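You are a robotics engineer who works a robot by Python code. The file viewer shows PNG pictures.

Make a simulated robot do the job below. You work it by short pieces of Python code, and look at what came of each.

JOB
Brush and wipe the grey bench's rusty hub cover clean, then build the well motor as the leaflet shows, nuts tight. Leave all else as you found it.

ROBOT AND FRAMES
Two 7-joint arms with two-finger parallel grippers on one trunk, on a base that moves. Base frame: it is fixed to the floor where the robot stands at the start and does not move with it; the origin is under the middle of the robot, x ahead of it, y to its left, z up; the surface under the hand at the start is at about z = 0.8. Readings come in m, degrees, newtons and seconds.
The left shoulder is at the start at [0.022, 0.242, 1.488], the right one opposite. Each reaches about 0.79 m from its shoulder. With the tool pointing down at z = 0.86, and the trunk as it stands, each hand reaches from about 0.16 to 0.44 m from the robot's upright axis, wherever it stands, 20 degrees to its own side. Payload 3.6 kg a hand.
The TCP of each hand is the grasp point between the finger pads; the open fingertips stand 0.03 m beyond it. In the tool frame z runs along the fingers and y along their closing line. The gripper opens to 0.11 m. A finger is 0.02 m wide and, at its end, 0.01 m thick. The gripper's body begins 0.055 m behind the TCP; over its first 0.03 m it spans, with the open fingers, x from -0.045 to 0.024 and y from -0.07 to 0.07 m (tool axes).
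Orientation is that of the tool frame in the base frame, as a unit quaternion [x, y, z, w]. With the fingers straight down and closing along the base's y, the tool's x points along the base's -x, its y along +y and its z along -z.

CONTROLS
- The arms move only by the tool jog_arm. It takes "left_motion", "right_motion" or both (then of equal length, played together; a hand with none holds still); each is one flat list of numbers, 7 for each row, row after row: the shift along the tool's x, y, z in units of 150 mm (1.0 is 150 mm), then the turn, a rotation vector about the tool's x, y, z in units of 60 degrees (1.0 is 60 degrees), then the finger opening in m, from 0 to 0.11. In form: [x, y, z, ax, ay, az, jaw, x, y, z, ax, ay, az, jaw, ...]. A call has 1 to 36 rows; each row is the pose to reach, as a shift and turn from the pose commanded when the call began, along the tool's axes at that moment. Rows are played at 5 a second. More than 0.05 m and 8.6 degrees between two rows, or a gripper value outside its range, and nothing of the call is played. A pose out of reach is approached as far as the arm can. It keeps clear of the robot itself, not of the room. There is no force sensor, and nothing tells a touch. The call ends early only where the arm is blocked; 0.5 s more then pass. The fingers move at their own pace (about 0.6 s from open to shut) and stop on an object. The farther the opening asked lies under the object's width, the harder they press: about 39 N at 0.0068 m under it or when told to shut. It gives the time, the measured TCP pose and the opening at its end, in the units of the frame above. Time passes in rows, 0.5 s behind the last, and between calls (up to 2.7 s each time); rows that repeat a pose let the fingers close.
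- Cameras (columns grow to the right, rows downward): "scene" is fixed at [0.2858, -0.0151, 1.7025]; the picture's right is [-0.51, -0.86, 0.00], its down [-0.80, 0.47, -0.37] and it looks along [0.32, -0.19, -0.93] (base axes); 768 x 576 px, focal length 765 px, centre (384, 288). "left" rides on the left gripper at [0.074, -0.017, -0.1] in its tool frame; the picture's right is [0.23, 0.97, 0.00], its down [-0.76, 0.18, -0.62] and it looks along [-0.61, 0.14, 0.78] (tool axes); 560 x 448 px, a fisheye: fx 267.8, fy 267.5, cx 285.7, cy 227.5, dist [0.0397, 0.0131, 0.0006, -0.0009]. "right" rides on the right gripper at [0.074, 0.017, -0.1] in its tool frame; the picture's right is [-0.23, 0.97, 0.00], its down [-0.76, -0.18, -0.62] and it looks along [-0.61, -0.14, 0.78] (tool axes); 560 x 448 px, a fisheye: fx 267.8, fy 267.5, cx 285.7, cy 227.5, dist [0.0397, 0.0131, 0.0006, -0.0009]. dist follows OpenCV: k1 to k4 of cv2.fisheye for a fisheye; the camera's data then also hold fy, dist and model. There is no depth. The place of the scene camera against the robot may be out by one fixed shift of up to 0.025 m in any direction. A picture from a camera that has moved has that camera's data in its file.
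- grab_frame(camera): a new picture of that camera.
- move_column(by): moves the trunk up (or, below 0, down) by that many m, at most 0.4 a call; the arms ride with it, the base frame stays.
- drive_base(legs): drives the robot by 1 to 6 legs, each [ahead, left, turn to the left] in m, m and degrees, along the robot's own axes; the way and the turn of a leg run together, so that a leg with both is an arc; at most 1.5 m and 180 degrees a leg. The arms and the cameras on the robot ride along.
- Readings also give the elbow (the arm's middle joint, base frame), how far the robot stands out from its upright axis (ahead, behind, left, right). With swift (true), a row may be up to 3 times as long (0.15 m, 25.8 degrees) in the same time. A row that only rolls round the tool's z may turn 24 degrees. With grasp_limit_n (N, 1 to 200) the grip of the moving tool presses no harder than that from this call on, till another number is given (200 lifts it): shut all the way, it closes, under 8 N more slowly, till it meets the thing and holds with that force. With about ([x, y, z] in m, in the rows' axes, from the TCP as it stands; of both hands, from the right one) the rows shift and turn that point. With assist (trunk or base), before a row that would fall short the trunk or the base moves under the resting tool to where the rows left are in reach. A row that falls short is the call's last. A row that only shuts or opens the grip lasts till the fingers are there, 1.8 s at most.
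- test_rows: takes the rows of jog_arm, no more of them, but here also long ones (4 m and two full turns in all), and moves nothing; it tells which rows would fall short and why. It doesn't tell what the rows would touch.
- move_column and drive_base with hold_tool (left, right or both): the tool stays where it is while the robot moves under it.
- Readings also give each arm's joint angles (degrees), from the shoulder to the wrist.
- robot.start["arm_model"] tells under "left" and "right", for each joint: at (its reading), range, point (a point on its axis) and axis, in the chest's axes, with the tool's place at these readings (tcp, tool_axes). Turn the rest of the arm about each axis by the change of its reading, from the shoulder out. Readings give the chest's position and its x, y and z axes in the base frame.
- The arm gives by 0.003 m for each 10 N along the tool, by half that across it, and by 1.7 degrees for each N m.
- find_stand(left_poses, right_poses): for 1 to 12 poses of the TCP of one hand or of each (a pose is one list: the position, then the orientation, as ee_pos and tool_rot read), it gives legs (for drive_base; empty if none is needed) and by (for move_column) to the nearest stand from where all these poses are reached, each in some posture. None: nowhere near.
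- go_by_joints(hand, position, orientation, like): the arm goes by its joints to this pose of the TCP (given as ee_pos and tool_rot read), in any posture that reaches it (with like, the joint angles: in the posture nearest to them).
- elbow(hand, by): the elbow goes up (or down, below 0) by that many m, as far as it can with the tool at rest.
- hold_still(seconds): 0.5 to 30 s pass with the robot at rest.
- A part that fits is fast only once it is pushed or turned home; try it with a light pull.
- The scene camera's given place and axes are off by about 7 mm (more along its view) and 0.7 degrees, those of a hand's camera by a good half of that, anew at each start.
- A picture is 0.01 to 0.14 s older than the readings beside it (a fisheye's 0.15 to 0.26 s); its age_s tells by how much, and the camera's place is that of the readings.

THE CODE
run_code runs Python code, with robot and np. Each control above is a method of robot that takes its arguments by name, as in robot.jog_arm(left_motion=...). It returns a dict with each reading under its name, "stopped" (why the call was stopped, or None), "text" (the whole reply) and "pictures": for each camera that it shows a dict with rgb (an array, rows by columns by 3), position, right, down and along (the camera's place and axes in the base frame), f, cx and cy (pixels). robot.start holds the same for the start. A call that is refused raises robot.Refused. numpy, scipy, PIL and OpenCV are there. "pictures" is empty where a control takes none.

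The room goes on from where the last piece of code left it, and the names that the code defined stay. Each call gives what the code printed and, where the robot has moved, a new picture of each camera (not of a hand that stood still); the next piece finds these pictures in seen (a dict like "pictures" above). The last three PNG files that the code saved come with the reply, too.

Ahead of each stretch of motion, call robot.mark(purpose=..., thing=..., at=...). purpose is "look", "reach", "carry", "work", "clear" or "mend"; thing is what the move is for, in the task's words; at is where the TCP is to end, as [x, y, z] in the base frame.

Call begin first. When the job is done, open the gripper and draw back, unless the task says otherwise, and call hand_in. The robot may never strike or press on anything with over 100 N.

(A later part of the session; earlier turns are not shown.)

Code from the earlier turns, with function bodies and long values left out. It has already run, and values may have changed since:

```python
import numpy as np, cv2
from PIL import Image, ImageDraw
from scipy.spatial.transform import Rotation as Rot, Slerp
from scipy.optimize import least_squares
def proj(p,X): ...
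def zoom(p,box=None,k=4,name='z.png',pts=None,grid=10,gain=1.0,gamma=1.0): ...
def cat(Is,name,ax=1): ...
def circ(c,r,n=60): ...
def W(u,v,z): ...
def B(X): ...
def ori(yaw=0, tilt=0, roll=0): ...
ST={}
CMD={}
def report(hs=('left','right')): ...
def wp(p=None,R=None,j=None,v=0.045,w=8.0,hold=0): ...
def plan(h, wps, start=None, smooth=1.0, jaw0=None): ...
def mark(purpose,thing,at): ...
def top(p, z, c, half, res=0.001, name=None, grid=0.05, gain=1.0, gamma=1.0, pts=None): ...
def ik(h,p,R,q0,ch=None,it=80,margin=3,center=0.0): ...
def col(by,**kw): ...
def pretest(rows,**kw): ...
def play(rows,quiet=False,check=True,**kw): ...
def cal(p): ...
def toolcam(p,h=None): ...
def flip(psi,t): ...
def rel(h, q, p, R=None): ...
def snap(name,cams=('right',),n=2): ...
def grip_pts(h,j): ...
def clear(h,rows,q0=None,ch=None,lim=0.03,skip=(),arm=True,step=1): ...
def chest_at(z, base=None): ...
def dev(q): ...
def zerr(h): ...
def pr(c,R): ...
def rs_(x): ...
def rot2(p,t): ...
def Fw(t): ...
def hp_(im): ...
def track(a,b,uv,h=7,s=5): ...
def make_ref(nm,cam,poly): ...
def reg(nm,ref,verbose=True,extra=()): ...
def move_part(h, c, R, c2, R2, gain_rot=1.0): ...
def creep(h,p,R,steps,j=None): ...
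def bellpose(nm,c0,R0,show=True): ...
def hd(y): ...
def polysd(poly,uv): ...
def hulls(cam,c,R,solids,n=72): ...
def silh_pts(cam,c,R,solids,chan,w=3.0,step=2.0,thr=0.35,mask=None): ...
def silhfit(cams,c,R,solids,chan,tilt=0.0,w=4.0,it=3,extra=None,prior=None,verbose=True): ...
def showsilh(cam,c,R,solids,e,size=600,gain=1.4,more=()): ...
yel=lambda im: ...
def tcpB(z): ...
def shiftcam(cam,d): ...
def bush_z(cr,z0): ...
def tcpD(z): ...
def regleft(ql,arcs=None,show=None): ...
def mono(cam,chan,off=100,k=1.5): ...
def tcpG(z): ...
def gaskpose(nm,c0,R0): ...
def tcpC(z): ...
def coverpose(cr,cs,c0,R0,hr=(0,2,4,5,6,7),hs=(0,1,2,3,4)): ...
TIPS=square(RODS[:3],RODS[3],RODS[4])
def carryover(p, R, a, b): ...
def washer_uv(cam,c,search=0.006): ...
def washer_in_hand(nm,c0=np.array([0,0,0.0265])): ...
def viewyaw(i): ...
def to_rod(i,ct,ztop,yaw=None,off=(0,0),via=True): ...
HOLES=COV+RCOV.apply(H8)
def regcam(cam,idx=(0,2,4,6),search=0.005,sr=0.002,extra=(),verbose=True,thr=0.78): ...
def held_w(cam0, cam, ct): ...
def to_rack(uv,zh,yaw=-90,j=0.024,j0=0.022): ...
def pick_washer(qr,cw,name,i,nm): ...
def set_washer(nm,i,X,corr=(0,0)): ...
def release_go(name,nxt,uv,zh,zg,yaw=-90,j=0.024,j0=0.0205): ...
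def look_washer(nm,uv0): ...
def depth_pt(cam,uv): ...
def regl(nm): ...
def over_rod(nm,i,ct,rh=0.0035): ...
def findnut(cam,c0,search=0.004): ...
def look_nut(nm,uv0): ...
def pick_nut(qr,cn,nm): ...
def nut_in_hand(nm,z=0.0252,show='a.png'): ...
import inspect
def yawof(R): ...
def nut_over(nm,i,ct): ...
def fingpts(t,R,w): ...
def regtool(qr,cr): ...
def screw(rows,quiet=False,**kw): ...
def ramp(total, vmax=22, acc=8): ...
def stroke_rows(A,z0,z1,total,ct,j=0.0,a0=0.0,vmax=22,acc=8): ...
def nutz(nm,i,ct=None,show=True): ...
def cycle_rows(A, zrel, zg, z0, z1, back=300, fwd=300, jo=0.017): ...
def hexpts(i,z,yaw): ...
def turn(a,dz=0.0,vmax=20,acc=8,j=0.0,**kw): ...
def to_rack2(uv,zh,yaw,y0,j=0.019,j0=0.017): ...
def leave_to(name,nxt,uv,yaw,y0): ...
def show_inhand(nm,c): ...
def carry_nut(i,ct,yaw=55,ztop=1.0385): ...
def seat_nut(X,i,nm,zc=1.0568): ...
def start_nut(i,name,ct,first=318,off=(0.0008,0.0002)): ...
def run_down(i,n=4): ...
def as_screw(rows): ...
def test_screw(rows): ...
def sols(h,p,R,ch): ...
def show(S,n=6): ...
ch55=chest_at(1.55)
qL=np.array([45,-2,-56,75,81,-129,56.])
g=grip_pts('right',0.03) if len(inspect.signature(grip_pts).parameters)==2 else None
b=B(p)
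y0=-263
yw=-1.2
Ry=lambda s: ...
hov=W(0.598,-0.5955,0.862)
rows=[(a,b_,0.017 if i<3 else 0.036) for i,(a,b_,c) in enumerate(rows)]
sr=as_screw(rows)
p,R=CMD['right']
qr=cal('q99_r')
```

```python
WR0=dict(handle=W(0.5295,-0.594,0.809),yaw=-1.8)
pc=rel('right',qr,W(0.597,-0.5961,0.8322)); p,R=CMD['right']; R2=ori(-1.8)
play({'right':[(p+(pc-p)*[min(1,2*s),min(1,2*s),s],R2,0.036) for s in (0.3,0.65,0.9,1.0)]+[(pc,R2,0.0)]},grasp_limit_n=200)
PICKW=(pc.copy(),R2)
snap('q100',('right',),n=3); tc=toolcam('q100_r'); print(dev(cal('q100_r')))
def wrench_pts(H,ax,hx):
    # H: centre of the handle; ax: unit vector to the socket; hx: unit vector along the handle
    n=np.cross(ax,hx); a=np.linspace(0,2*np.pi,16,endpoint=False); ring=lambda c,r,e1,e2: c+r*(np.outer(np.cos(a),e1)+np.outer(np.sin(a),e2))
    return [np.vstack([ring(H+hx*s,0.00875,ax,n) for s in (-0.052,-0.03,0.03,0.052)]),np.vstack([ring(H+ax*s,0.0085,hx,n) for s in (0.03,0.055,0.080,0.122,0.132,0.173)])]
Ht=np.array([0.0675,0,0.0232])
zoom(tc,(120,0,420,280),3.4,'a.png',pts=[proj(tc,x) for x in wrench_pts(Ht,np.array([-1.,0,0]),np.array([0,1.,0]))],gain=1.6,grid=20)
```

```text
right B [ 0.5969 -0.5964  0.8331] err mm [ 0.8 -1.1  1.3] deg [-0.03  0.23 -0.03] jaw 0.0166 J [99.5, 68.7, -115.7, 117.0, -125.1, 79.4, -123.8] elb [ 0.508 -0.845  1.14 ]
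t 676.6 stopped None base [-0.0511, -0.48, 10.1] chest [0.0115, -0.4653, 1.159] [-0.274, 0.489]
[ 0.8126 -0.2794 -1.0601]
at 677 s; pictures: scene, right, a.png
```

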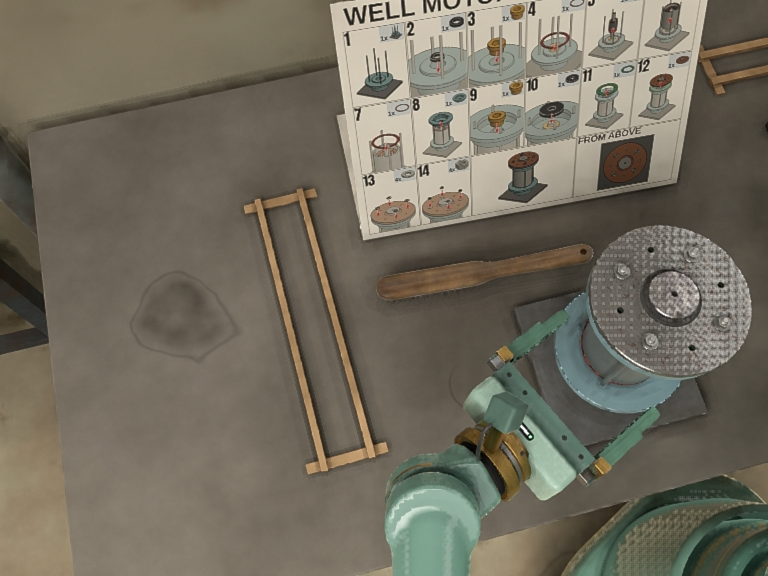

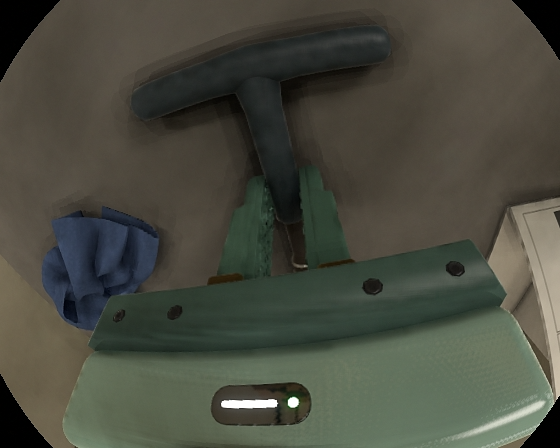

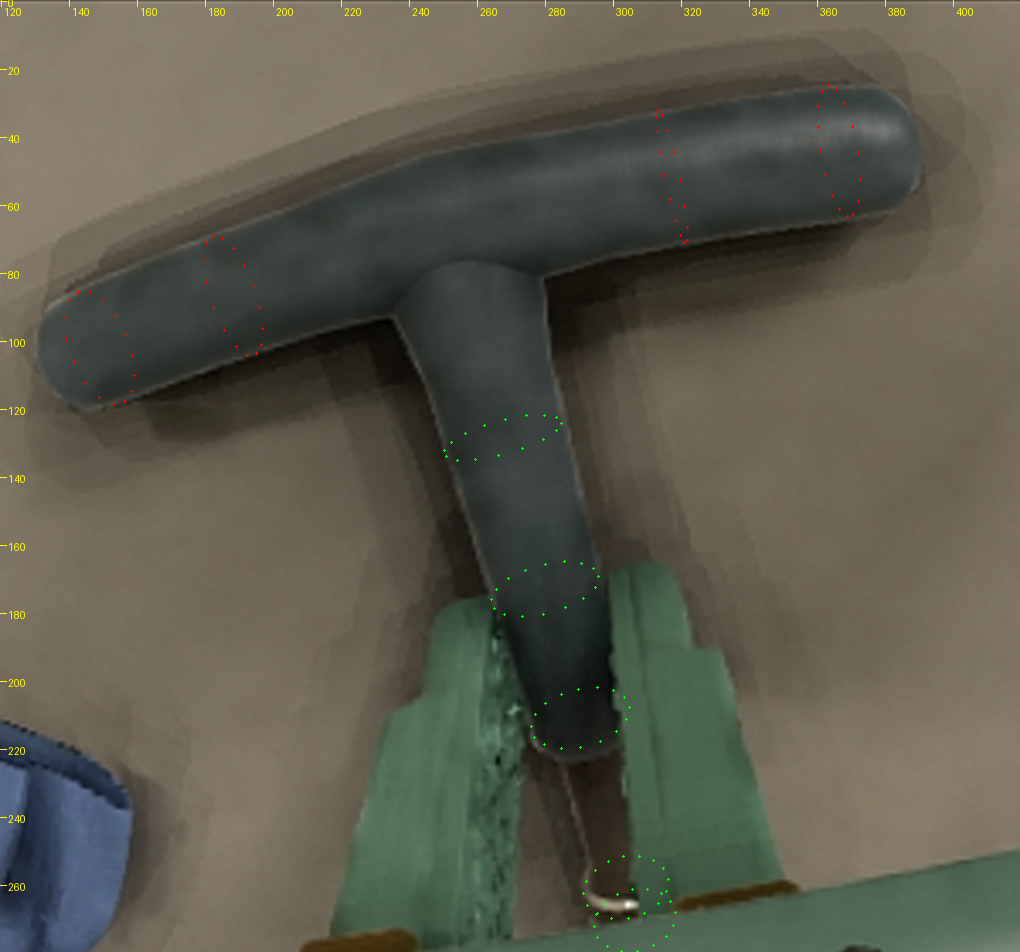

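```python
mark('carry','socket wrench',W(0.596,-0.595,1.222))
col(0.39); report()
print({h:(B(CMD[h][0]),CMD[h][1].as_quat()) for h in CMD})
snap('q101',('right','left','scene'),n=2); tc=toolcam('q101_r')
zoom(tc,(120,0,420,280),2.4,'a.png',pts=[proj(tc,x) for x in wrench_pts(Ht,np.array([-1.,0,0]),np.array([0,1.,0]))],gain=1.4,grid=20)
```

```text
left B [ 0.3899 -0.1697  1.3907] err mm [0. 0. 0.] deg [0. 0. 0.] jaw 0.1081 J [38.4, 51.7, -44.2, 101.9, 156.4, -67.6, 121.3] elb [0.024 0.027 1.399]
right B [ 0.5966 -0.5954  1.2215] err mm [0. 0. 0.] deg [0. 0. 0.] jaw 0.0165 J [79.2, 61.4, -101.3, 102.8, -124.6, 84.2, -132.8] elb [ 0.476 -0.839  1.509]
t 681.9 stopped None base [-0.0511, -0.48, 10.1] chest [-0.0493, -0.4766, 1.5496] [-0.664, 0.099]
[[0.9848, 0.1737, -0.0029], [-0.1737, 0.9848, 0.0001], [0.0028, 0.0004, 1.0]] [0.48, 0.325, 0.552, 0.572]
left B [ 0.3899 -0.1697  1.3907] err mm [0. 0. 0.] deg [0. 0. 0.] jaw 0.1081 J [38.4, 51.7, -44.2, 101.9, 156.4, -67.6, 121.3] elb [0.024 0.027 1.399]
right B [ 0.5966 -0.5954  1.2215] err mm [0. 0. 0.] deg [0. 0. 0.] jaw 0.0165 J [79.2, 61.4, -101.3, 102.8, -124.6, 84.2, -132.8] elb [ 0.476 -0.839  1.509]
t 681.9 stopped None base [-0.0511, -0.48, 10.1] chest [-0.0493, -0.4766, 1.5496] [-0.664, 0.099]
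{'left': (array([ 0.3899, -0.1697,  1.3907]), array([ 0.5691, -0.4941,  0.4971,  0.4301])), 'right': (array([ 0.5966, -0.5954,  1.2215]), array([ 0.155 ,  0.9879, -0.001 ,  0.    ]))}
at 682 s; pictures: scene, right, left, a.png
```

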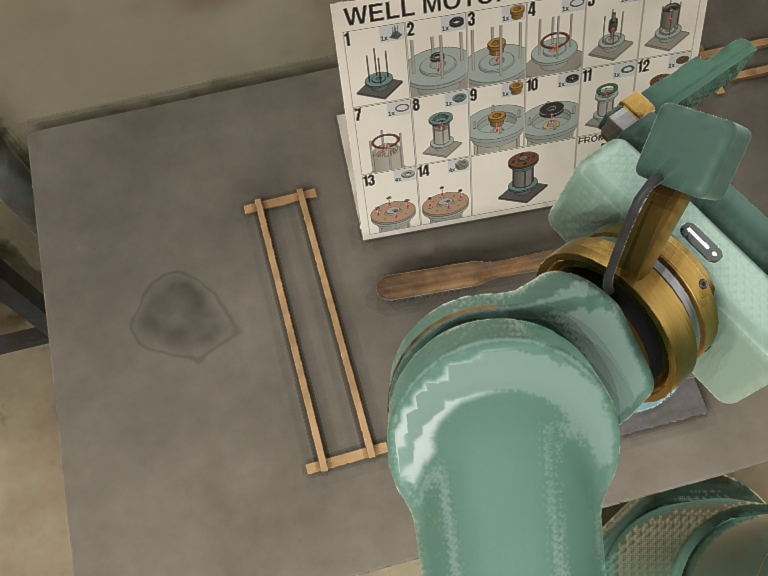

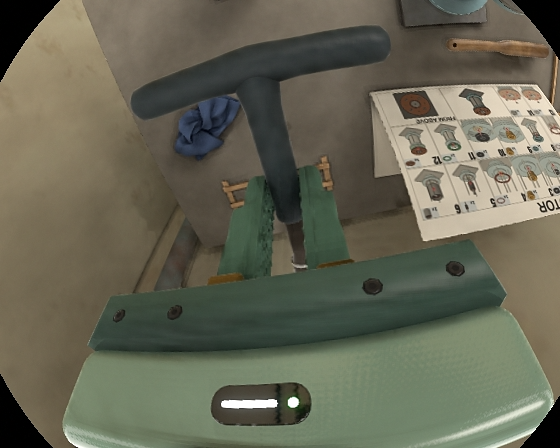

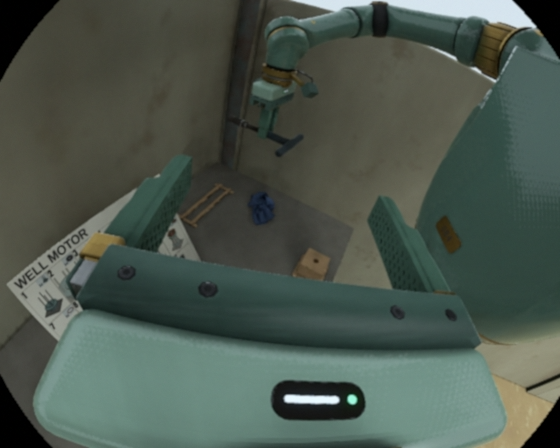

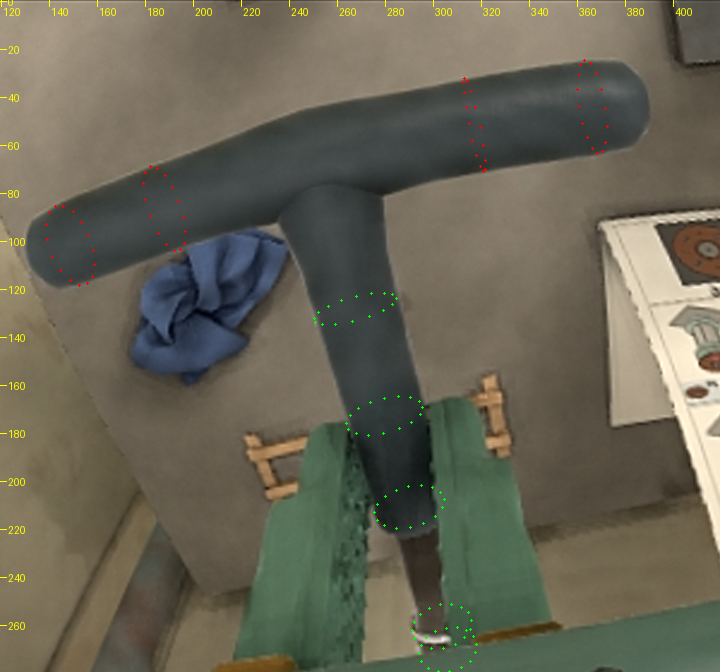

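```python
from scipy.spatial import cKDTree
def handpts(h,p,R,j,sub=3):
    g=grip_pts(h,j); P=np.vstack([v[::sub] for v in g.values()]); a=np.linspace(0,2*np.pi,14,endpoint=False)
    wr=np.vstack([np.c_[r*np.cos(a),r*np.sin(a),np.full(14,z)] for z,r in ((-0.135,0.042),(-0.15,0.045),(-0.17,0.05),(-0.19,0.055),(-0.22,0.05))])
    return p+R.apply(np.vstack([P,wr]))
def wr_cloud(H,ax,hx):
    return np.vstack([H+np.outer(np.arange(-0.054,0.055,0.004),hx),H+np.outer(np.arange(0,0.174,0.004),ax)])
def wr_in_right(p,R): return wr_cloud(p+R.apply(Ht),R.apply([-1,0,0]),R.apply([0,1,0]))
def hh(rl,rr,wr=None):
    out=[]
    for k,(l,r) in enumerate(zip(rl,rr)):
        Pl=handpts('left',*l); Pr=handpts('right',*r); d=cKDTree(Pl).query(Pr)[0].min()
        w=wr(l,r) if wr else None
        out.append((k,round(d*1000),None if w is None else (round((cKDTree(Pl).query(w)[0].min()-0.009)*1000),round((cKDTree(Pr).query(w)[0].min()-0.009)*1000),round(w[:,2].min(),3))))
    return out
def qtrace(h,rows):
    q=np.array(ST[h+'_joint angles'],float); Q=[]
    for p_,R_,j_ in rows: q,e=ik(h,p_,R_,q); Q.append(np.r_[q,e*1000])
    return np.round(Q).astype(int)
HH=np.r_[TIPS[3][:2],1.2265]; Rr_=flip(74,90); pr_=HH-Rr_.apply(Ht); print(B(pr_))
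Sr=Slerp([0,1],Rot.concatenate([CMD['right'][1],Rr_])); print(np.degrees((CMD['right'][1].inv()*Rr_).magnitude()))
rr=plan('right',[wp(W(0.52,-0.52,1.205),Sr(0.5)),wp(pr_+W(0.005,-0.05,0.012),Sr(0.95)),wp(pr_+W(0,-0.008,0.001),Rr_,v=0.025),wp(pr_,v=0.005)])
Rl_=ori(-16); Sl=Slerp([0,1],Rot.concatenate([CMD['left'][1],Rl_])); print(np.degrees((CMD['left'][1].inv()*Rl_).magnitude()))
pl_=HH+[0,0,0.062]
rl=plan('left',[wp(W(0.41,-0.20,1.35),Sl(0.5),j=0.07),wp(pl_+W(0,0.015,0.018),Rl_,j=0.045),wp(pl_+[0,0,0.002],v=0.015),wp(pl_,v=0.003,hold=1)])
n=max(len(rr),len(rl)); print(len(rr),len(rl)); rr+= [rr[-1]]*(n-len(rr)); rl+=[rl[-1]]*(n-len(rl))
print(np.c_[qtrace('left',rl),qtrace('right',rr)]); print(hh(rl,rr,lambda l,r:wr_in_right(r[0],r[1])))
print(pretest({'left':rl,'right':rr}))
```

```text
[ 0.4004 -0.328   1.159 ]
128.56900797115907
142.90721854569205
20 21
[[  40   50  -45  100  157  -71  120    0   78   62 -100  102 -122   83 -131    0]
 [  43   48  -46   96  157  -79  119    0   75   63  -97  102 -116   79 -129    0]
 [  46   45  -48   93  157  -86  117    0   72   64  -94  102 -110   75 -126    0]
 [  49   43  -50   91  157  -93  115    0   68   65  -92  102 -104   70 -123    0]
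 [  52   40  -51   88  157  -99  113    0   65   66  -89  102  -97   64 -120    0]
 [  55   38  -53   86  156 -104  111    0   61   67  -87  103  -91   59 -118    0]
 [  57   36  -54   85  155 -109  109    0   57   68  -85  103  -84   53 -117    0]
 [  59   34  -56   84  154 -113  106    0   52   68  -83  104  -76   46 -117    0]
 [  61   32  -57   83  152 -117  104    0   47   68  -80  105  -68   39 -117    0]
 [  62   30  -58   84  150 -120  102    0   41   66  -78  106  -61   32 -117    0]
 [  63   28  -60   86  147 -122  100    0   35   64  -74  107  -53   25 -119    0]
 [  64   26  -61   88  143 -124   99    0   26   61  -68  108  -45   19 -123    0]
 [  64   24  -62   90  140 -126   97    0   16   56  -61  108  -39   16 -128    0]
 [  65   23  -63   93  136 -127   96    0    7   49  -53  107  -35   14 -132    0]
 [  65   21  -65   95  132 -129   95    0   -1   41  -46  106  -34   14 -137    0]
 [  65   19  -66   98  128 -131   94    0   -7   32  -41  104  -33   15 -141    0]
 [  65   17  -68  100  124 -133   92    0   -8   24  -39  100  -34   16 -144    0]
 [  64   15  -70  103  120 -135   91    0   -8   19  -38   96  -34   18 -146    0]
 [  63   13  -71  103  117 -136   91    0   -8   18  -38   95  -34   18 -146    0]
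 [  62   12  -71  103  115 -136   91    0   -8   18  -38   95  -34   18 -147    0]
 [  61   12  -71  102  115 -136   90    0   -8   18  -38   95  -34   18 -147    0]]
[(0, 370, (390, -8, np.float64(1.194))), (1, 364, (365, -8, np.float64(1.184))), (2, 350, (340, -8, np.float64(1.175))), (3, 336, (316, -8, np.float64(1.165))), (4, 325, (293, -8, np.float64(1.155))), (5, 317, (272, -8, np.float64(1.146))), (6, 310, (254, -8, np.float64(1.137))), (7, 305, (237, -8, np.float64(1.128))), (8, 293, (221, -8, np.float64(1.118))), (9, 266, (197, -8, np.float64(1.108))), (10, 237, (173, -8, np.float64(1.099))), (11, 209, (151, -8, np.float64(1.09))), (12, 183, (128, -8, np.float64(1.083))), (13, 160, (104, -8, np.float64(1.076))), (14, 139, (83, -8, np.float64(1.07))), (15, 123, (63, -8, np.float64(1.066))), (16, 113, (48, -8, np.float64(1.06))), (17, 109, (42, -8, np.float64(1.056))), (18, 99, (35, -8, np.float64(1.055))), (19, 87, (31, -8, np.float64(1.055))), (20, 86, (30, -8, np.float64(1.055)))]
(True, 'every row is in reach')
at 682 s; pictures: scene
```

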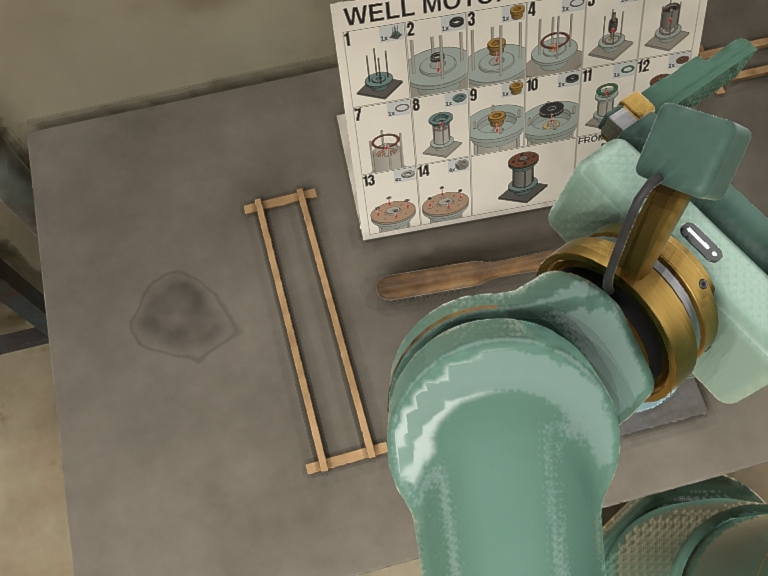

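```python
mark('carry','socket wrench',pr_)
play({'left':rl,'right':rr})
snap('q102',('right','left','scene'),n=3); qr=cal('q102_r'); ql=cal('q102_l'); tr,Rtr=qr['tool']; print(dev(qr),dev(ql))
Hs=tr+Rtr.apply(Ht); WP=wrench_pts(Hs,Rtr.apply([-1,0,0]),Rtr.apply([0,1,0]))
zoom(ql,(160,60,420,300),4,'a.png',pts=[proj(ql,x) for x in WP]+[proj(ql,np.array(HOLES))],gain=1.3,grid=20)
tl,Rtl=ql['tool']; zoom(qr,(120,0,420,200),3.4,'b.png',pts=[proj(qr,x) for x in WP]+[proj(qr,fingpts(tl,Rtl,0.045))],gain=1.3,grid=20)
print(hh([(HH+[0,0,0.003],Rl_,0.045)],[rr[-1]]))
```

```text
left B [ 0.4052 -0.3054  1.2894] err mm [-1.6  0.3  0.9] deg [ 0.34  0.23 -0.41] jaw 0.0456 J [62.0, 12.3, -71.9, 102.7, 115.0, -134.9, 90.2] elb [ 0.23  -0.087  1.414]
right B [ 0.3996 -0.3284  1.16  ] err mm [-0.8 -0.4  1. ] deg [-0.29 -0.06 -0.09] jaw 0.0165 J [-8.6, 16.9, -36.7, 95.4, -38.6, 17.8, -143.4] elb [ 0.221 -0.755  1.251]
t 686.8 stopped None base [-0.0511, -0.48, 10.1] chest [-0.049, -0.4755, 1.5519] [-0.664, 0.099]
[-1.6222 -0.5819  1.4502] [-0.4061 -0.2231  3.6553]
[(0, 31, None)]
at 687 s; pictures: scene, right, left, a.png, b.png
```

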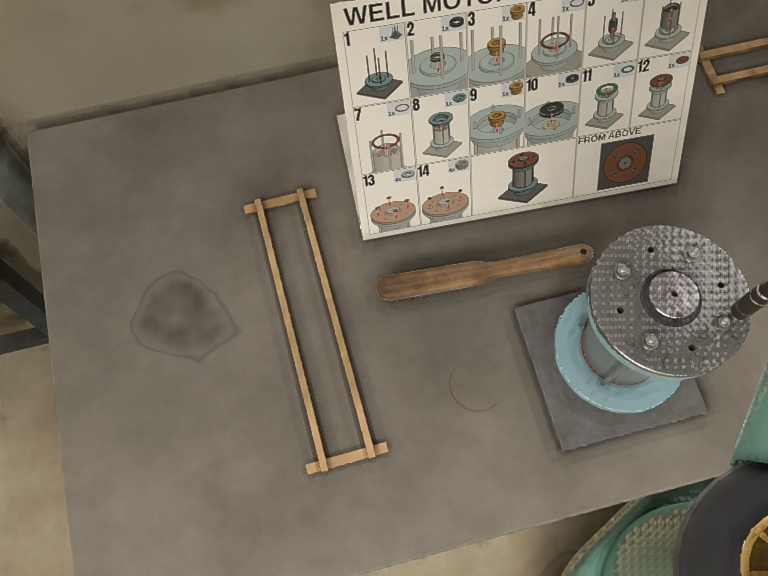

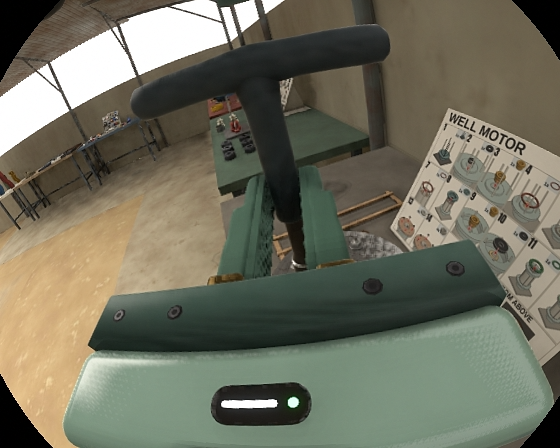

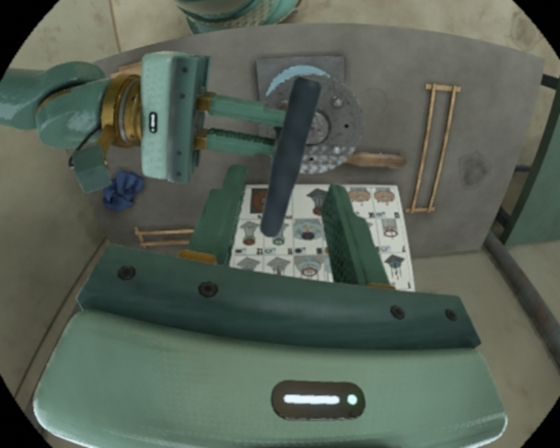

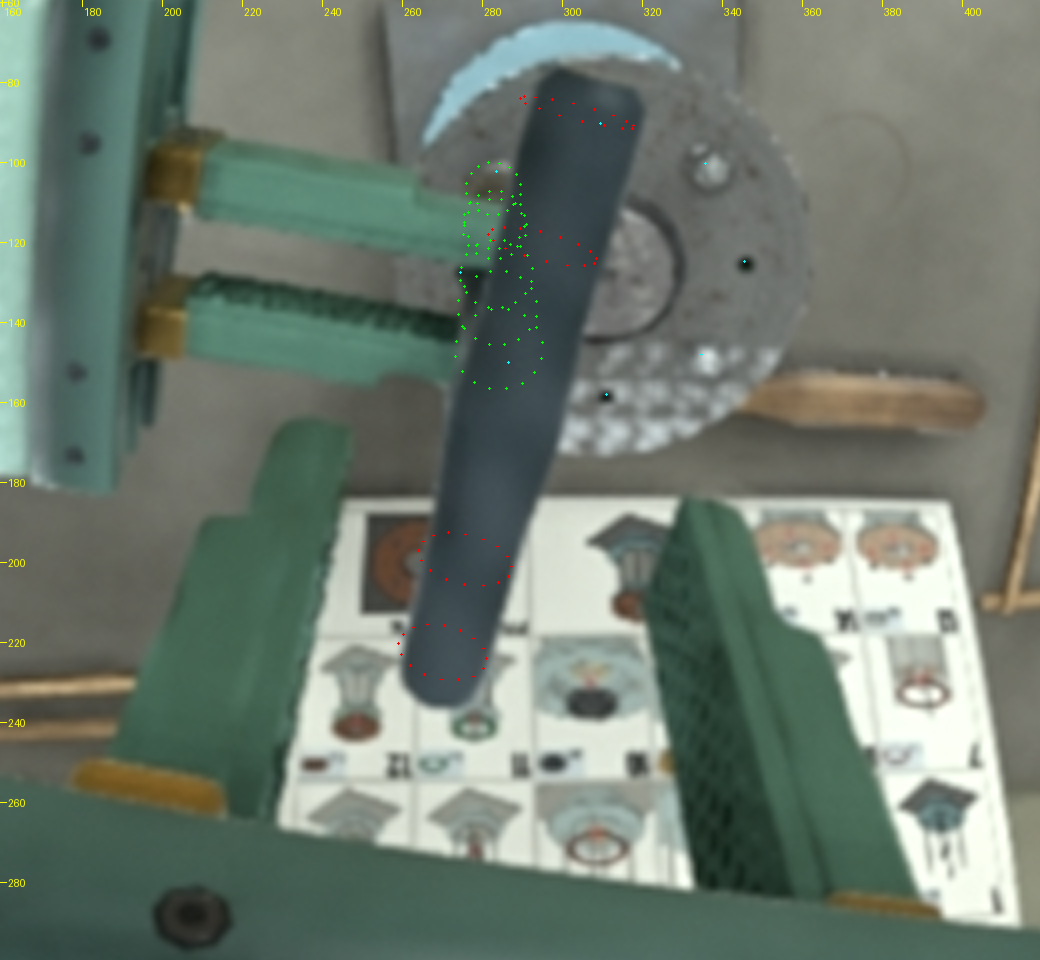

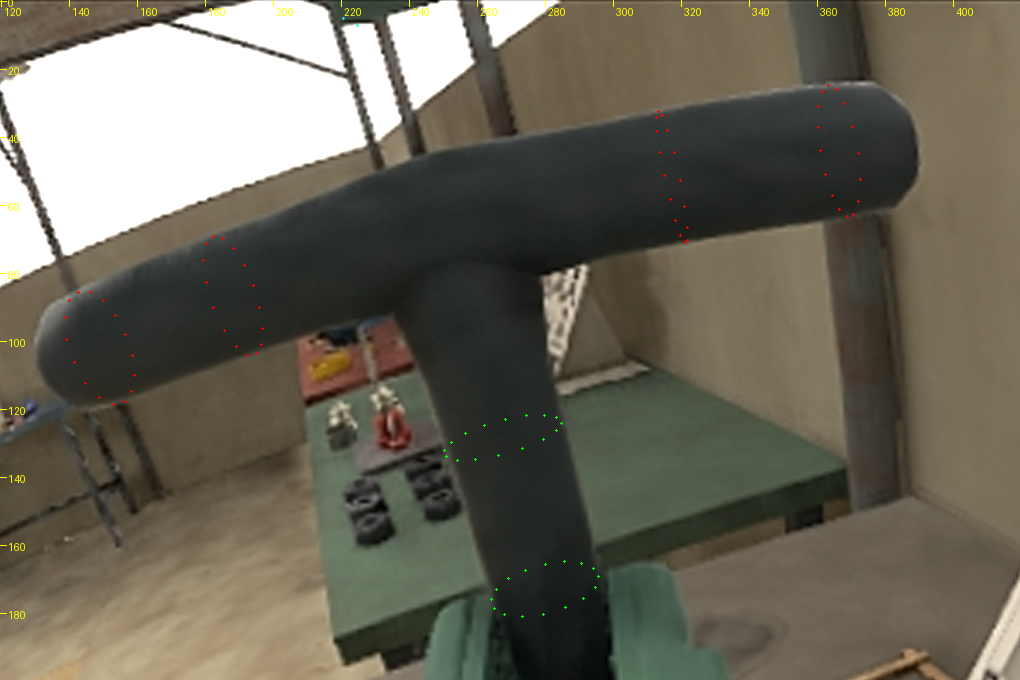

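```python
ax=Rtr.apply([-1,0,0]); hx=Rtr.apply([0,1,0])
print('ends',proj(ql,np.array([Hs-hx*0.0625,Hs+hx*0.0625])))
Hc=Hs+Rtl.apply([0,0.0011,0]); pg=rel('left',ql,Hc+[0,0,0.0015]); p,R=CMD['left']; print(B(pg),B(p),B(Hs))
Rg=ori(-15.6); mark('reach','socket wrench handle',pg)
rows=[(p+(pg-p)*[min(1,2*s),min(1,2*s),s],Rg,0.045 if s<0.5 else 0.034) for s in (0.2,0.5,0.78,0.94,1.0)]+[(pg,Rg,0.0)]
play({'left':rows}); report()
snap('q103',('right','left','scene'),n=3); qr=cal('q103_r'); ql=cal('q103_l'); tcl=toolcam('q103_l')
zoom(tcl,(180,40,400,290),3.6,'a.png',pts=[proj(tcl,x) for x in wrench_pts(np.zeros(3),np.array([0,0,1.]),np.array([1.,0,0]))],gain=1.4,grid=20)
tr,Rtr=qr['tool']; zoom(qr,(120,0,420,200),3.4,'b.png',pts=[proj(qr,x) for x in wrench_pts(tr+Rtr.apply(Ht),Rtr.apply([-1,0,0]),Rtr.apply([0,1,0]))],gain=1.3,grid=20)
```

```text
ends [[308.2871  70.8517]
 [267.7829 232.4826]]
[ 0.4058 -0.3047  1.2257] [ 0.4068 -0.3057  1.2885] [ 0.4051 -0.3059  1.2278]
left B [ 0.4049 -0.3043  1.2271] err mm [-1.   0.4  1.4] deg [-0.    0.23 -0.31] jaw 0.0176 J [51.4, 11.7, -69.9, 99.0, 101.2, -131.5, 81.8] elb [ 0.202 -0.104  1.364]
t 688.8 stopped None base [-0.0511, -0.48, 10.1] chest [-0.0489, -0.4756, 1.5514] [-0.664, 0.099]
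left B [ 0.4049 -0.3043  1.2271] err mm [-1.   0.4  1.4] deg [-0.    0.23 -0.31] jaw 0.0176 J [51.4, 11.7, -69.9, 99.0, 101.2, -131.5, 81.8] elb [ 0.202 -0.104  1.364]
right B [ 0.3993 -0.3281  1.16  ] err mm [-1.1 -0.1  1. ] deg [-0.11 -0.11 -0.16] jaw 0.0165 J [-8.6, 16.9, -36.7, 95.4, -38.7, 17.9, -143.5] elb [ 0.22  -0.756  1.248]
t 688.8 stopped None base [-0.0511, -0.48, 10.1] chest [-0.0489, -0.4756, 1.5514] [-0.664, 0.099]
at 689 s; pictures: scene, right, left, a.png, b.png
```

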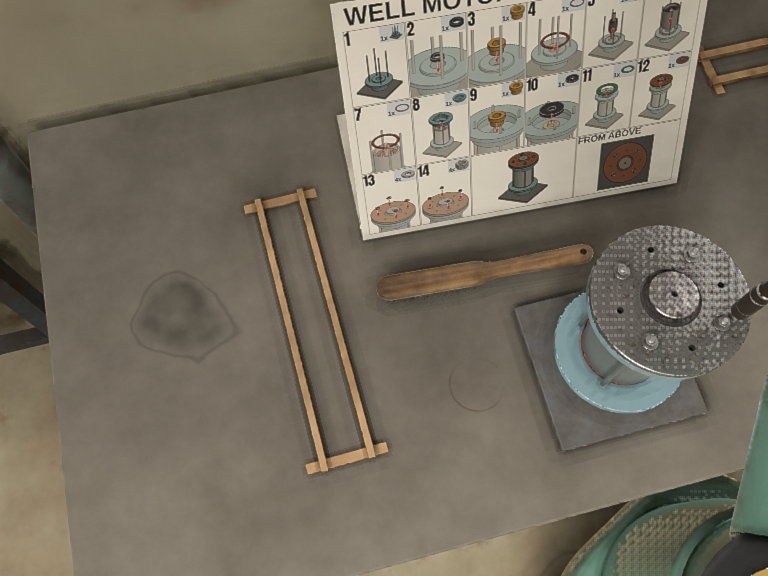

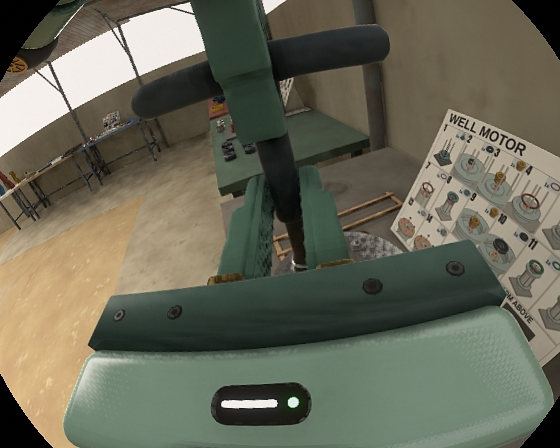

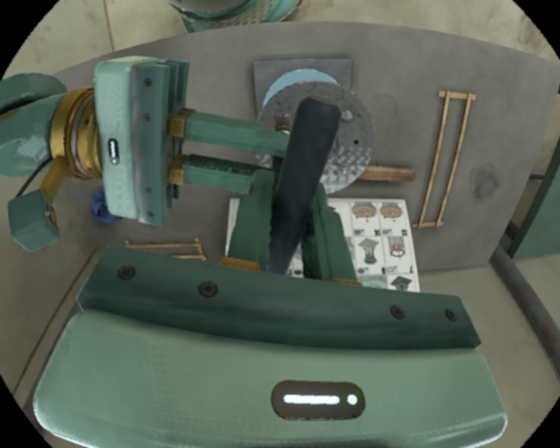

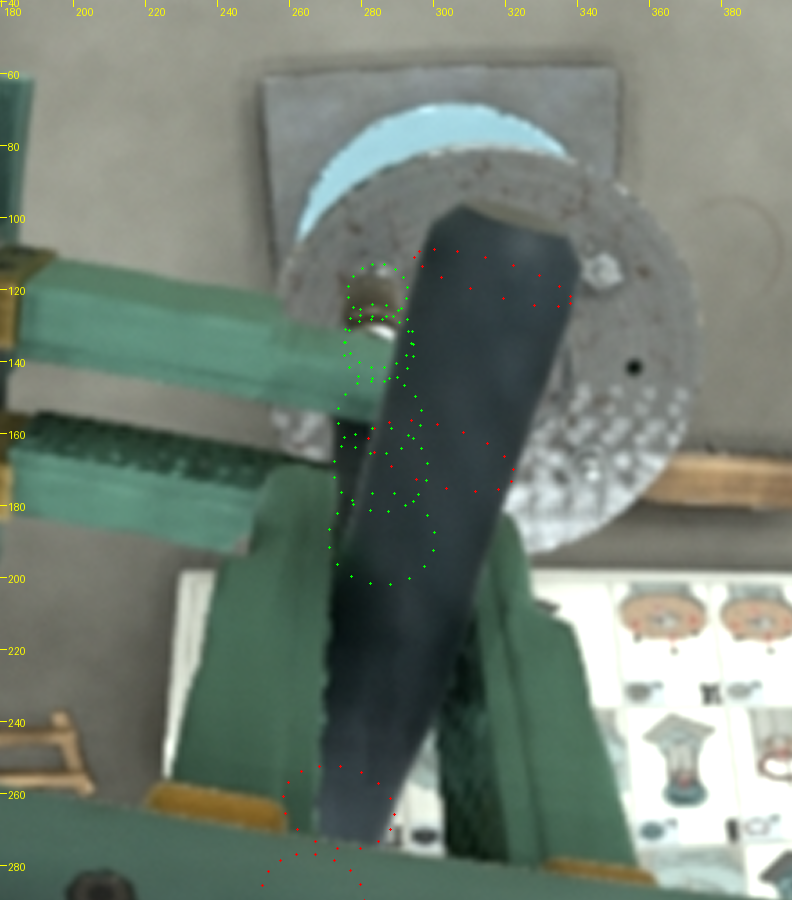

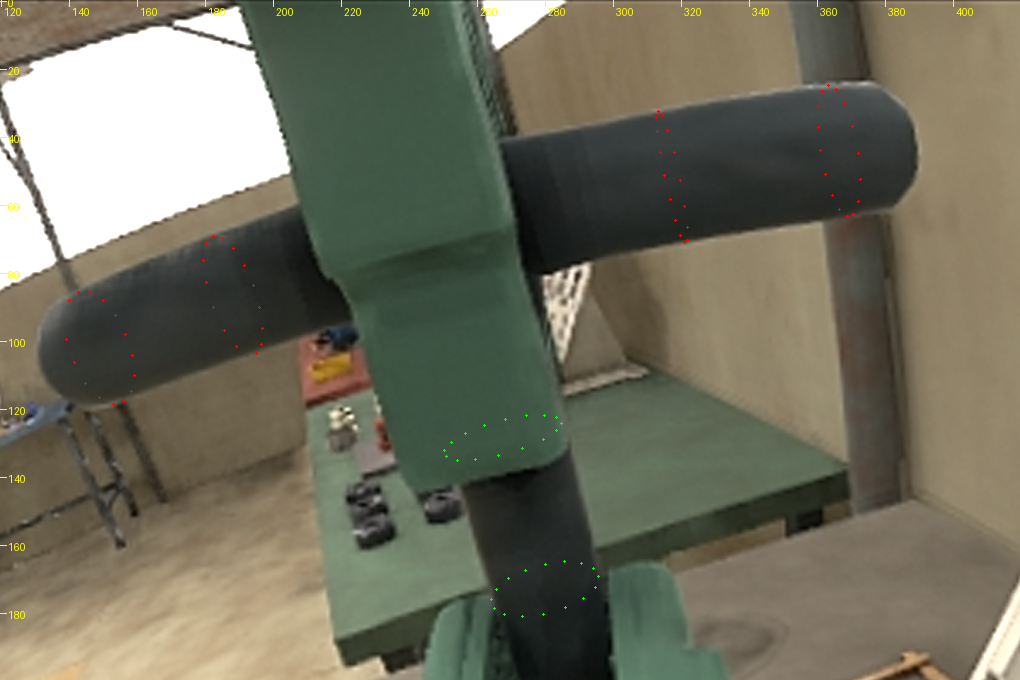

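```python
p,R=CMD['right']; Ro=flip(74,88); po=W(0.411,-0.380,1.035)
rows=plan('right',[wp(p-R.apply([0,0,0.03]),v=0.02),wp(W(0.40,-0.385,1.11),v=0.03),wp(po+[0,0,0.004],Ro,v=0.03),wp(po,v=0.004,hold=1)])
rows=[(a,b_,min(0.11,0.05+0.03*k)) for k,(a,b_,c) in enumerate(rows)]
print(qtrace('right',rows)[[0,-1]]); clear('right',rows,lim=0.04)
L=(CMD['left'][0],CMD['left'][1],0.0176); print(hh([L]*len(rows),rows,lambda l,r:wr_cloud(l[0],l[1].apply([0,0,1]),l[1].apply([1,0,0]))))
print(pretest({'right':rows}))
mark('clear','socket wrench',po)
play({'right':[(p,R,0.04)]},quiet=True); play({'right':rows}); report(('left',))
snap('q104',('right','left','scene'),n=4); qr=cal('q104_r'); ql=cal('q104_l'); tl,Rtl=ql['tool']; cr=regcam(qr)
zoom(cr,(170,0,400,200),4.6,'a.png',pts=[proj(cr,x) for x in wrench_pts(tl,Rtl.apply([0,0,1]),Rtl.apply([1,0,0]))]+[proj(cr,np.array(list(HOLES)+list(TIPS)))],gain=1.3,grid=10)
```

```text
[[ -10   18  -36   96  -39   19 -144    0]
 [  -6   11  -29   62  -41   49 -165    0]]
rows 8 ikerr 0.0001 q [  -6.   11.  -29.   62.  -41.   49. -165.] elbow [ 0.22 -0.72  1.24] [(25.4, 'fing', 'stator', 7)]
[(0, 30, (0, 15, np.float64(1.054))), (1, 41, (0, 35, np.float64(1.054))), (2, 66, (0, 50, np.float64(1.054))), (3, 87, (0, 52, np.float64(1.054))), (4, 112, (0, 48, np.float64(1.054))), (5, 138, (0, 43, np.float64(1.054))), (6, 153, (0, 42, np.float64(1.054))), (7, 155, (0, 43, np.float64(1.054)))]
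(True, 'every row is in reach')
right B [ 0.4103 -0.38    1.0364] err mm [-0.7 -0.   1.4] deg [ 0.2  -0.21  0.06] jaw 0.11 J [-5.4, 11.1, -29.5, 62.0, -39.7, 48.7, -165.6] elb [ 0.224 -0.726  1.241]
t 691.3 stopped None base [-0.0511, -0.48, 10.1] chest [-0.0491, -0.4756, 1.5518] [-0.664, 0.099]
left B [ 0.4045 -0.3047  1.2247] err mm [-1.4 -0.1 -1. ] deg [ 0.11  0.23 -0.34] jaw 0.0174 J [51.3, 11.6, -70.0, 98.8, 101.0, -131.5, 81.7] elb [ 0.203 -0.104  1.363]
t 691.3 stopped None base [-0.0511, -0.48, 10.1] chest [-0.0491, -0.4756, 1.5518] [-0.664, 0.099]
regcam [0, 2, 4, 6] shift [ 0.53 -2.26  2.19] [0.04 0.01 0.2 ] res [-0.   -0.07 -0.31  0.17  0.01 -0.22  0.11  0.09]
at 691 s; pictures: scene, right, a.png
```

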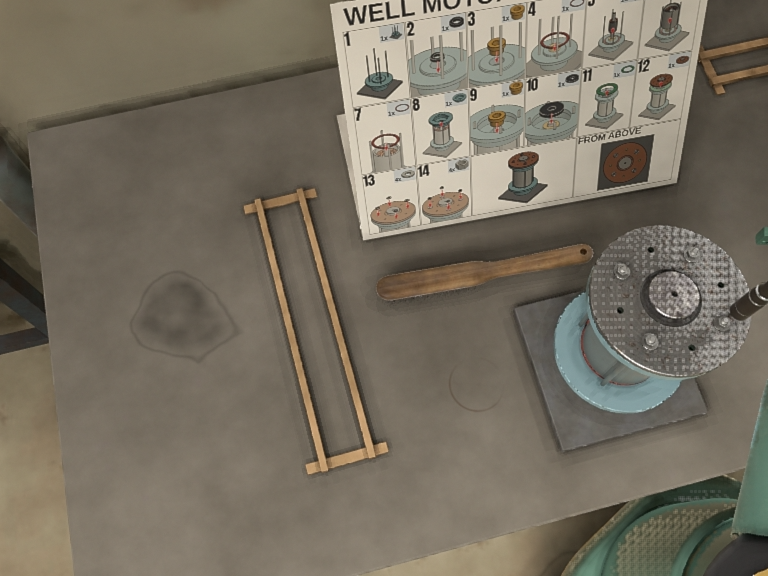

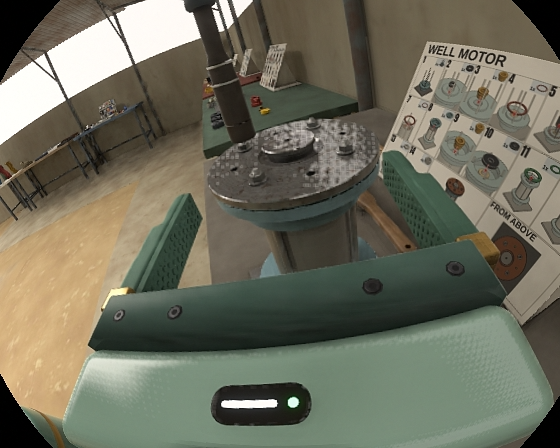

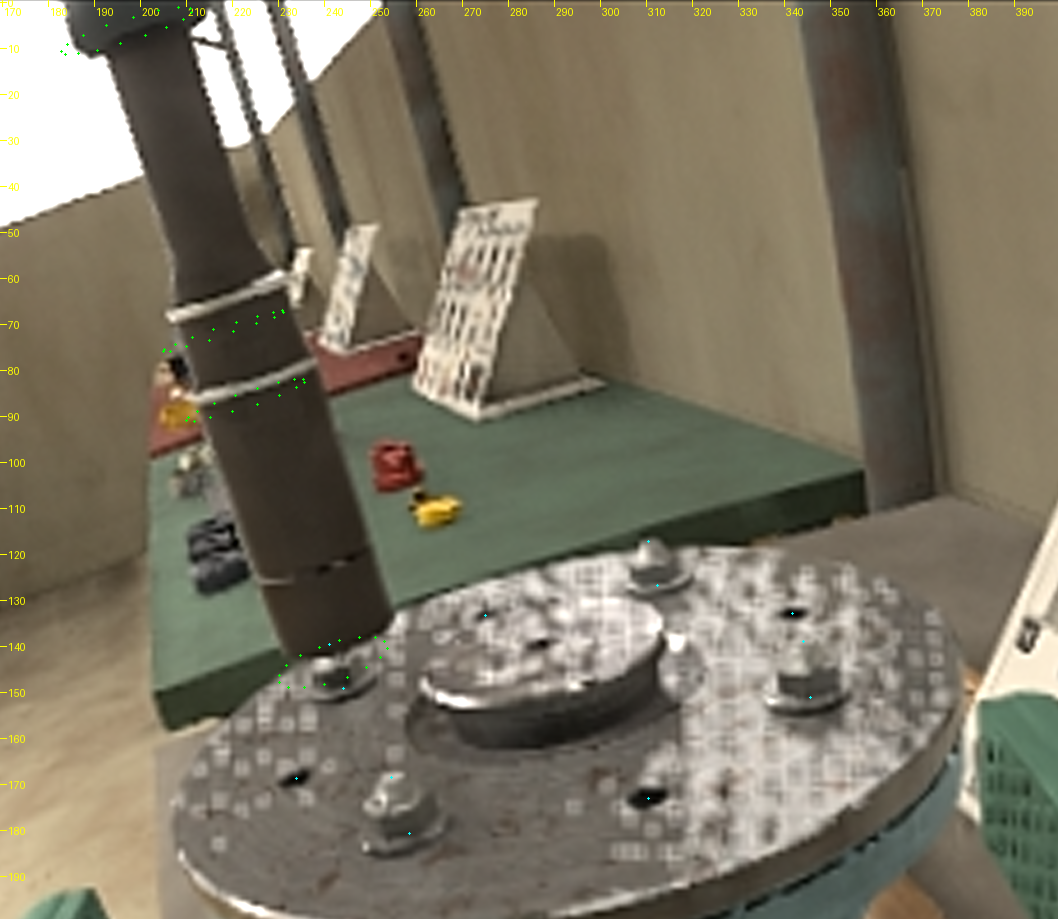

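```python
from scipy.ndimage import map_coordinates, gaussian_filter1d
def sock_contour(cam,M,ax,r,smin=0.002,smax=0.038,arc=True):
    C=cam['position']; d=C-M; dp=d-ax*(d@ax); D=np.linalg.norm(dp); e1=dp/D; e2=np.cross(ax,e1); a0=np.arccos(r/D); P=[];Q=[]
    for sg in (1,-1):
        n=np.cos(a0)*e1+sg*np.sin(a0)*e2
        for s in np.arange(smin,smax,0.0015): P.append(M+ax*s+r*n); Q.append(M+ax*s+(r+0.001)*n)
    if arc:
        for a in np.linspace(-1.15,1.15,17):
            n=np.cos(a)*e1+np.sin(a)*e2; P.append(M+r*n); tg=-np.sin(a)*e1+np.cos(a)*e2; Q.append(M+r*n+tg*0.001)
    P=np.array(P);Q=np.array(Q); U=proj(cam,P); N=proj(cam,Q)-U; N/=np.linalg.norm(N,axis=1)[:,None]
    if arc:
        T=N[-17:].copy(); Nn=np.c_[-T[:,1],T[:,0]]; dn=proj(cam,M-ax*0.002)-proj(cam,M); Nn*=np.sign(Nn@dn)[:,None]; N[-17:]=Nn
    return U,N
def edge_off(cam,U,N,w):
    t=np.arange(-w-1,w+1.01,0.2); X=U[:,None,:]+t[None,:,None]*N[:,None,:]; im=np.asarray(cam['rgb'],float)
    V=np.stack([map_coordinates(im[...,c],[X[...,1],X[...,0]],order=1,mode='nearest') for c in range(3)],-1); G=gaussian_filter1d(V,2.5,axis=1,order=1)
    g=np.linalg.norm(G,axis=2)*np.where(G.sum(2)>-0.3,1,0.3); g[:,np.abs(t)>w]=0; k=g.argmax(1); ok=(g.max(1)>0.6)&(np.abs(t[k])<w-0.15)&(U[:,0]>2)&(U[:,0]<im.shape[1]-3)&(U[:,1]>2)
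    return t[k],ok
def fit_socket(cams,M0,ax0,r=0.0085,fitr=False,ws=(3,2,1.2,1.0),sax=0.004,smin=0.002,arc=True,verbose=True,sM=0.004):
    x=np.zeros(6)
    def un(x): a=ax0+np.r_[x[3:5],0]; return M0+x[:3],a/np.linalg.norm(a),r+x[5]
    for w in ws:
        obs=[]
        for c in cams:
            U,N=sock_contour(c,*un(x),smin=smin,arc=arc); o,ok=edge_off(c,U,N,w); obs.append((c,U+o[:,None]*N,N,ok))
        def f(x):
            R_=[(((sock_contour(c,*un(x),smin=smin,arc=arc)[0]-E)*N).sum(1))[ok]/0.25 for c,E,N,ok in obs]
            return np.r_[np.concatenate(R_),x[:3]/sM,x[3:5]/sax,x[5]/(0.001 if fitr else 1e-6)]
        s=least_squares(f,x,loss='cauchy',x_scale=[1e-3]*3+[1e-2]*2+[1e-4]); x=s.x
    if verbose: print('fit n',[int(o[3].sum()) for o in obs],'mad',np.median(np.abs(s.fun[:-6])*0.25).round(2),'r',round(un(x)[2]*1000,2),'tilt',np.degrees(B(un(x)[1])[:2]).round(2))
    return un(x),obs
def show_sock(cams,M,ax,r,i,name='a.png',ks=(7,9)):
    Is=[]
    for c,k in zip(cams,ks):
        uv=proj(c,M+[0,0,0.006]); h=330/k; Is.append(zoom(c,(uv[0]-h,uv[1]-h,uv[0]+h,uv[1]+h),k,None,pts=[sock_contour(c,M,ax,r)[0],proj(c,circ(np.r_[TIPS[i][:2],1.0233],0.008,24))],grid=10,gain=1.4))
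    cat(Is,name)
cs=regcam(cal('q104_s'))
(M,axs,rs_k),obs=fit_socket([cr,cs],np.r_[TIPS[3][:2],1.0555]+W(-0.0008,0,0),np.array([0,0,1.]),fitr=True,sax=0.01)
print('mouth - tip',(B(M-TIPS[3])*1000).round(2)); show_sock([cr,cs],M,axs,rs_k,3)
```

```text
regcam [0, 2, 4, 6] shift [-0.2   0.52  1.21] [-0.01  0.02  0.06] res [ 0.02  0.06 -0.11 -0.04  0.15  0.06 -0.04 -0.08]
fit n [63, 63] mad 0.2 r 8.39 tilt [ 0.37 -1.53]
mouth - tip [-0.86 -0.88 25.59]
at 691 s; pictures: a.png
```

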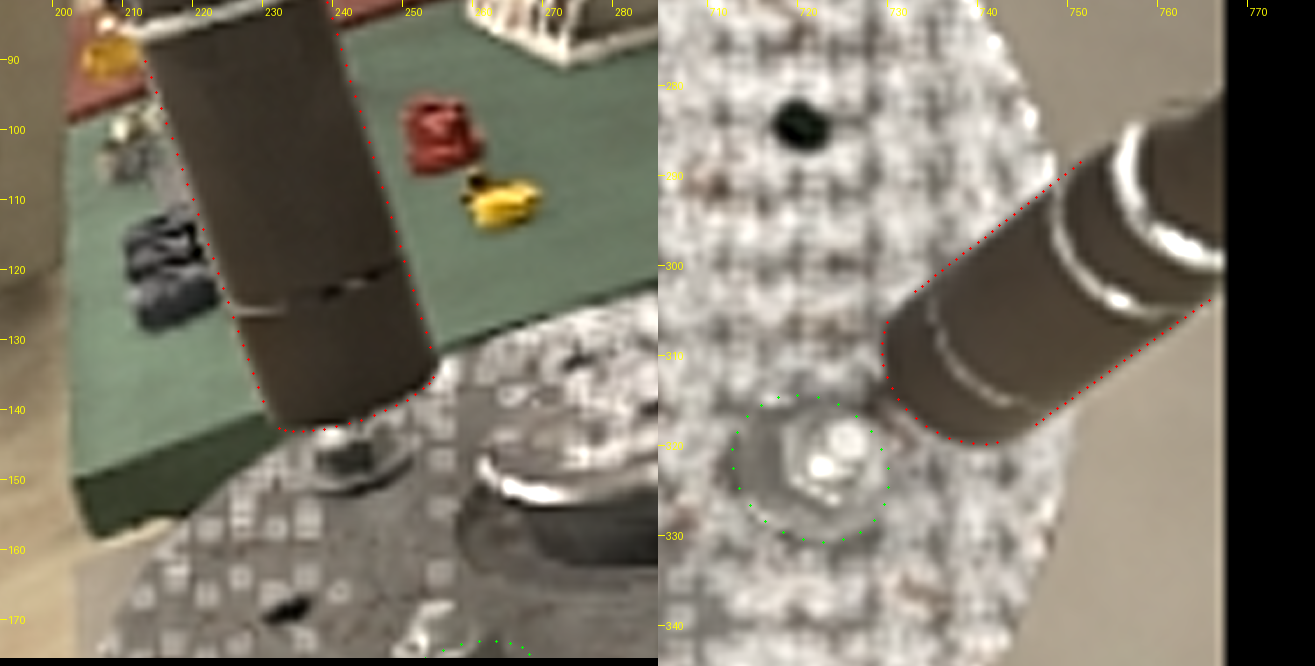

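```python
PH={0:0,1:29,2:18,3:14}
def hexn(i,z,ph): return np.r_[TIPS[i][:2],z]+np.array([0.00577*hd(ph+30+60*k) for k in range(6)])
def nutview(c,i,ph,size=330,gain=1.5):
    uv=proj(c,np.r_[TIPS[i][:2],1.026]); s=np.linalg.norm(proj(c,circ(np.r_[TIPS[i][:2],1.026],0.0095,8))-uv,axis=1).max(); k=size/2/s
    I=zoom(c,(uv[0]-s,uv[1]-s,uv[0]+s,uv[1]+s),k,None,pts=[proj(c,hexn(i,1.0279,ph)),proj(c,hexn(i,1.0233,ph))],grid=50,gain=gain)
    return I.resize((size,size))
CR={}
for nm in ('q88_r','q89_r','q90_r','q92_r','q95_r','q96_r','q97_r','q98_r'):
    try: CR[nm]=regcam(cal(nm),verbose=False)
    except Exception as e: print(nm,e)
CR['q104_r']=cr; CR['q104_s']=cs
def grid_(rows,name):
    ims=[np.hstack([np.asarray(I) for I in r]) for r in rows]; Image.fromarray(np.vstack(ims)).save(name)
grid_([[nutview(CR[n],2,PH[2]) for n in ('q88_r','q90_r','q92_r','q104_r','q104_s')],
       [nutview(CR[n],1,PH[1]) for n in ('q88_r','q90_r','q92_r','q104_r','q104_s')],
       [nutview(CR[n],0,PH[0]) for n in ('q95_r','q96_r','q97_r','q104_r','q104_s')],
       [nutview(CR[n],3,PH[3]) for n in ('q98_r','q98_r','q98_r','q104_r','q104_s')]],'a.png')
```

```text
at 691 s; pictures: a.png
```

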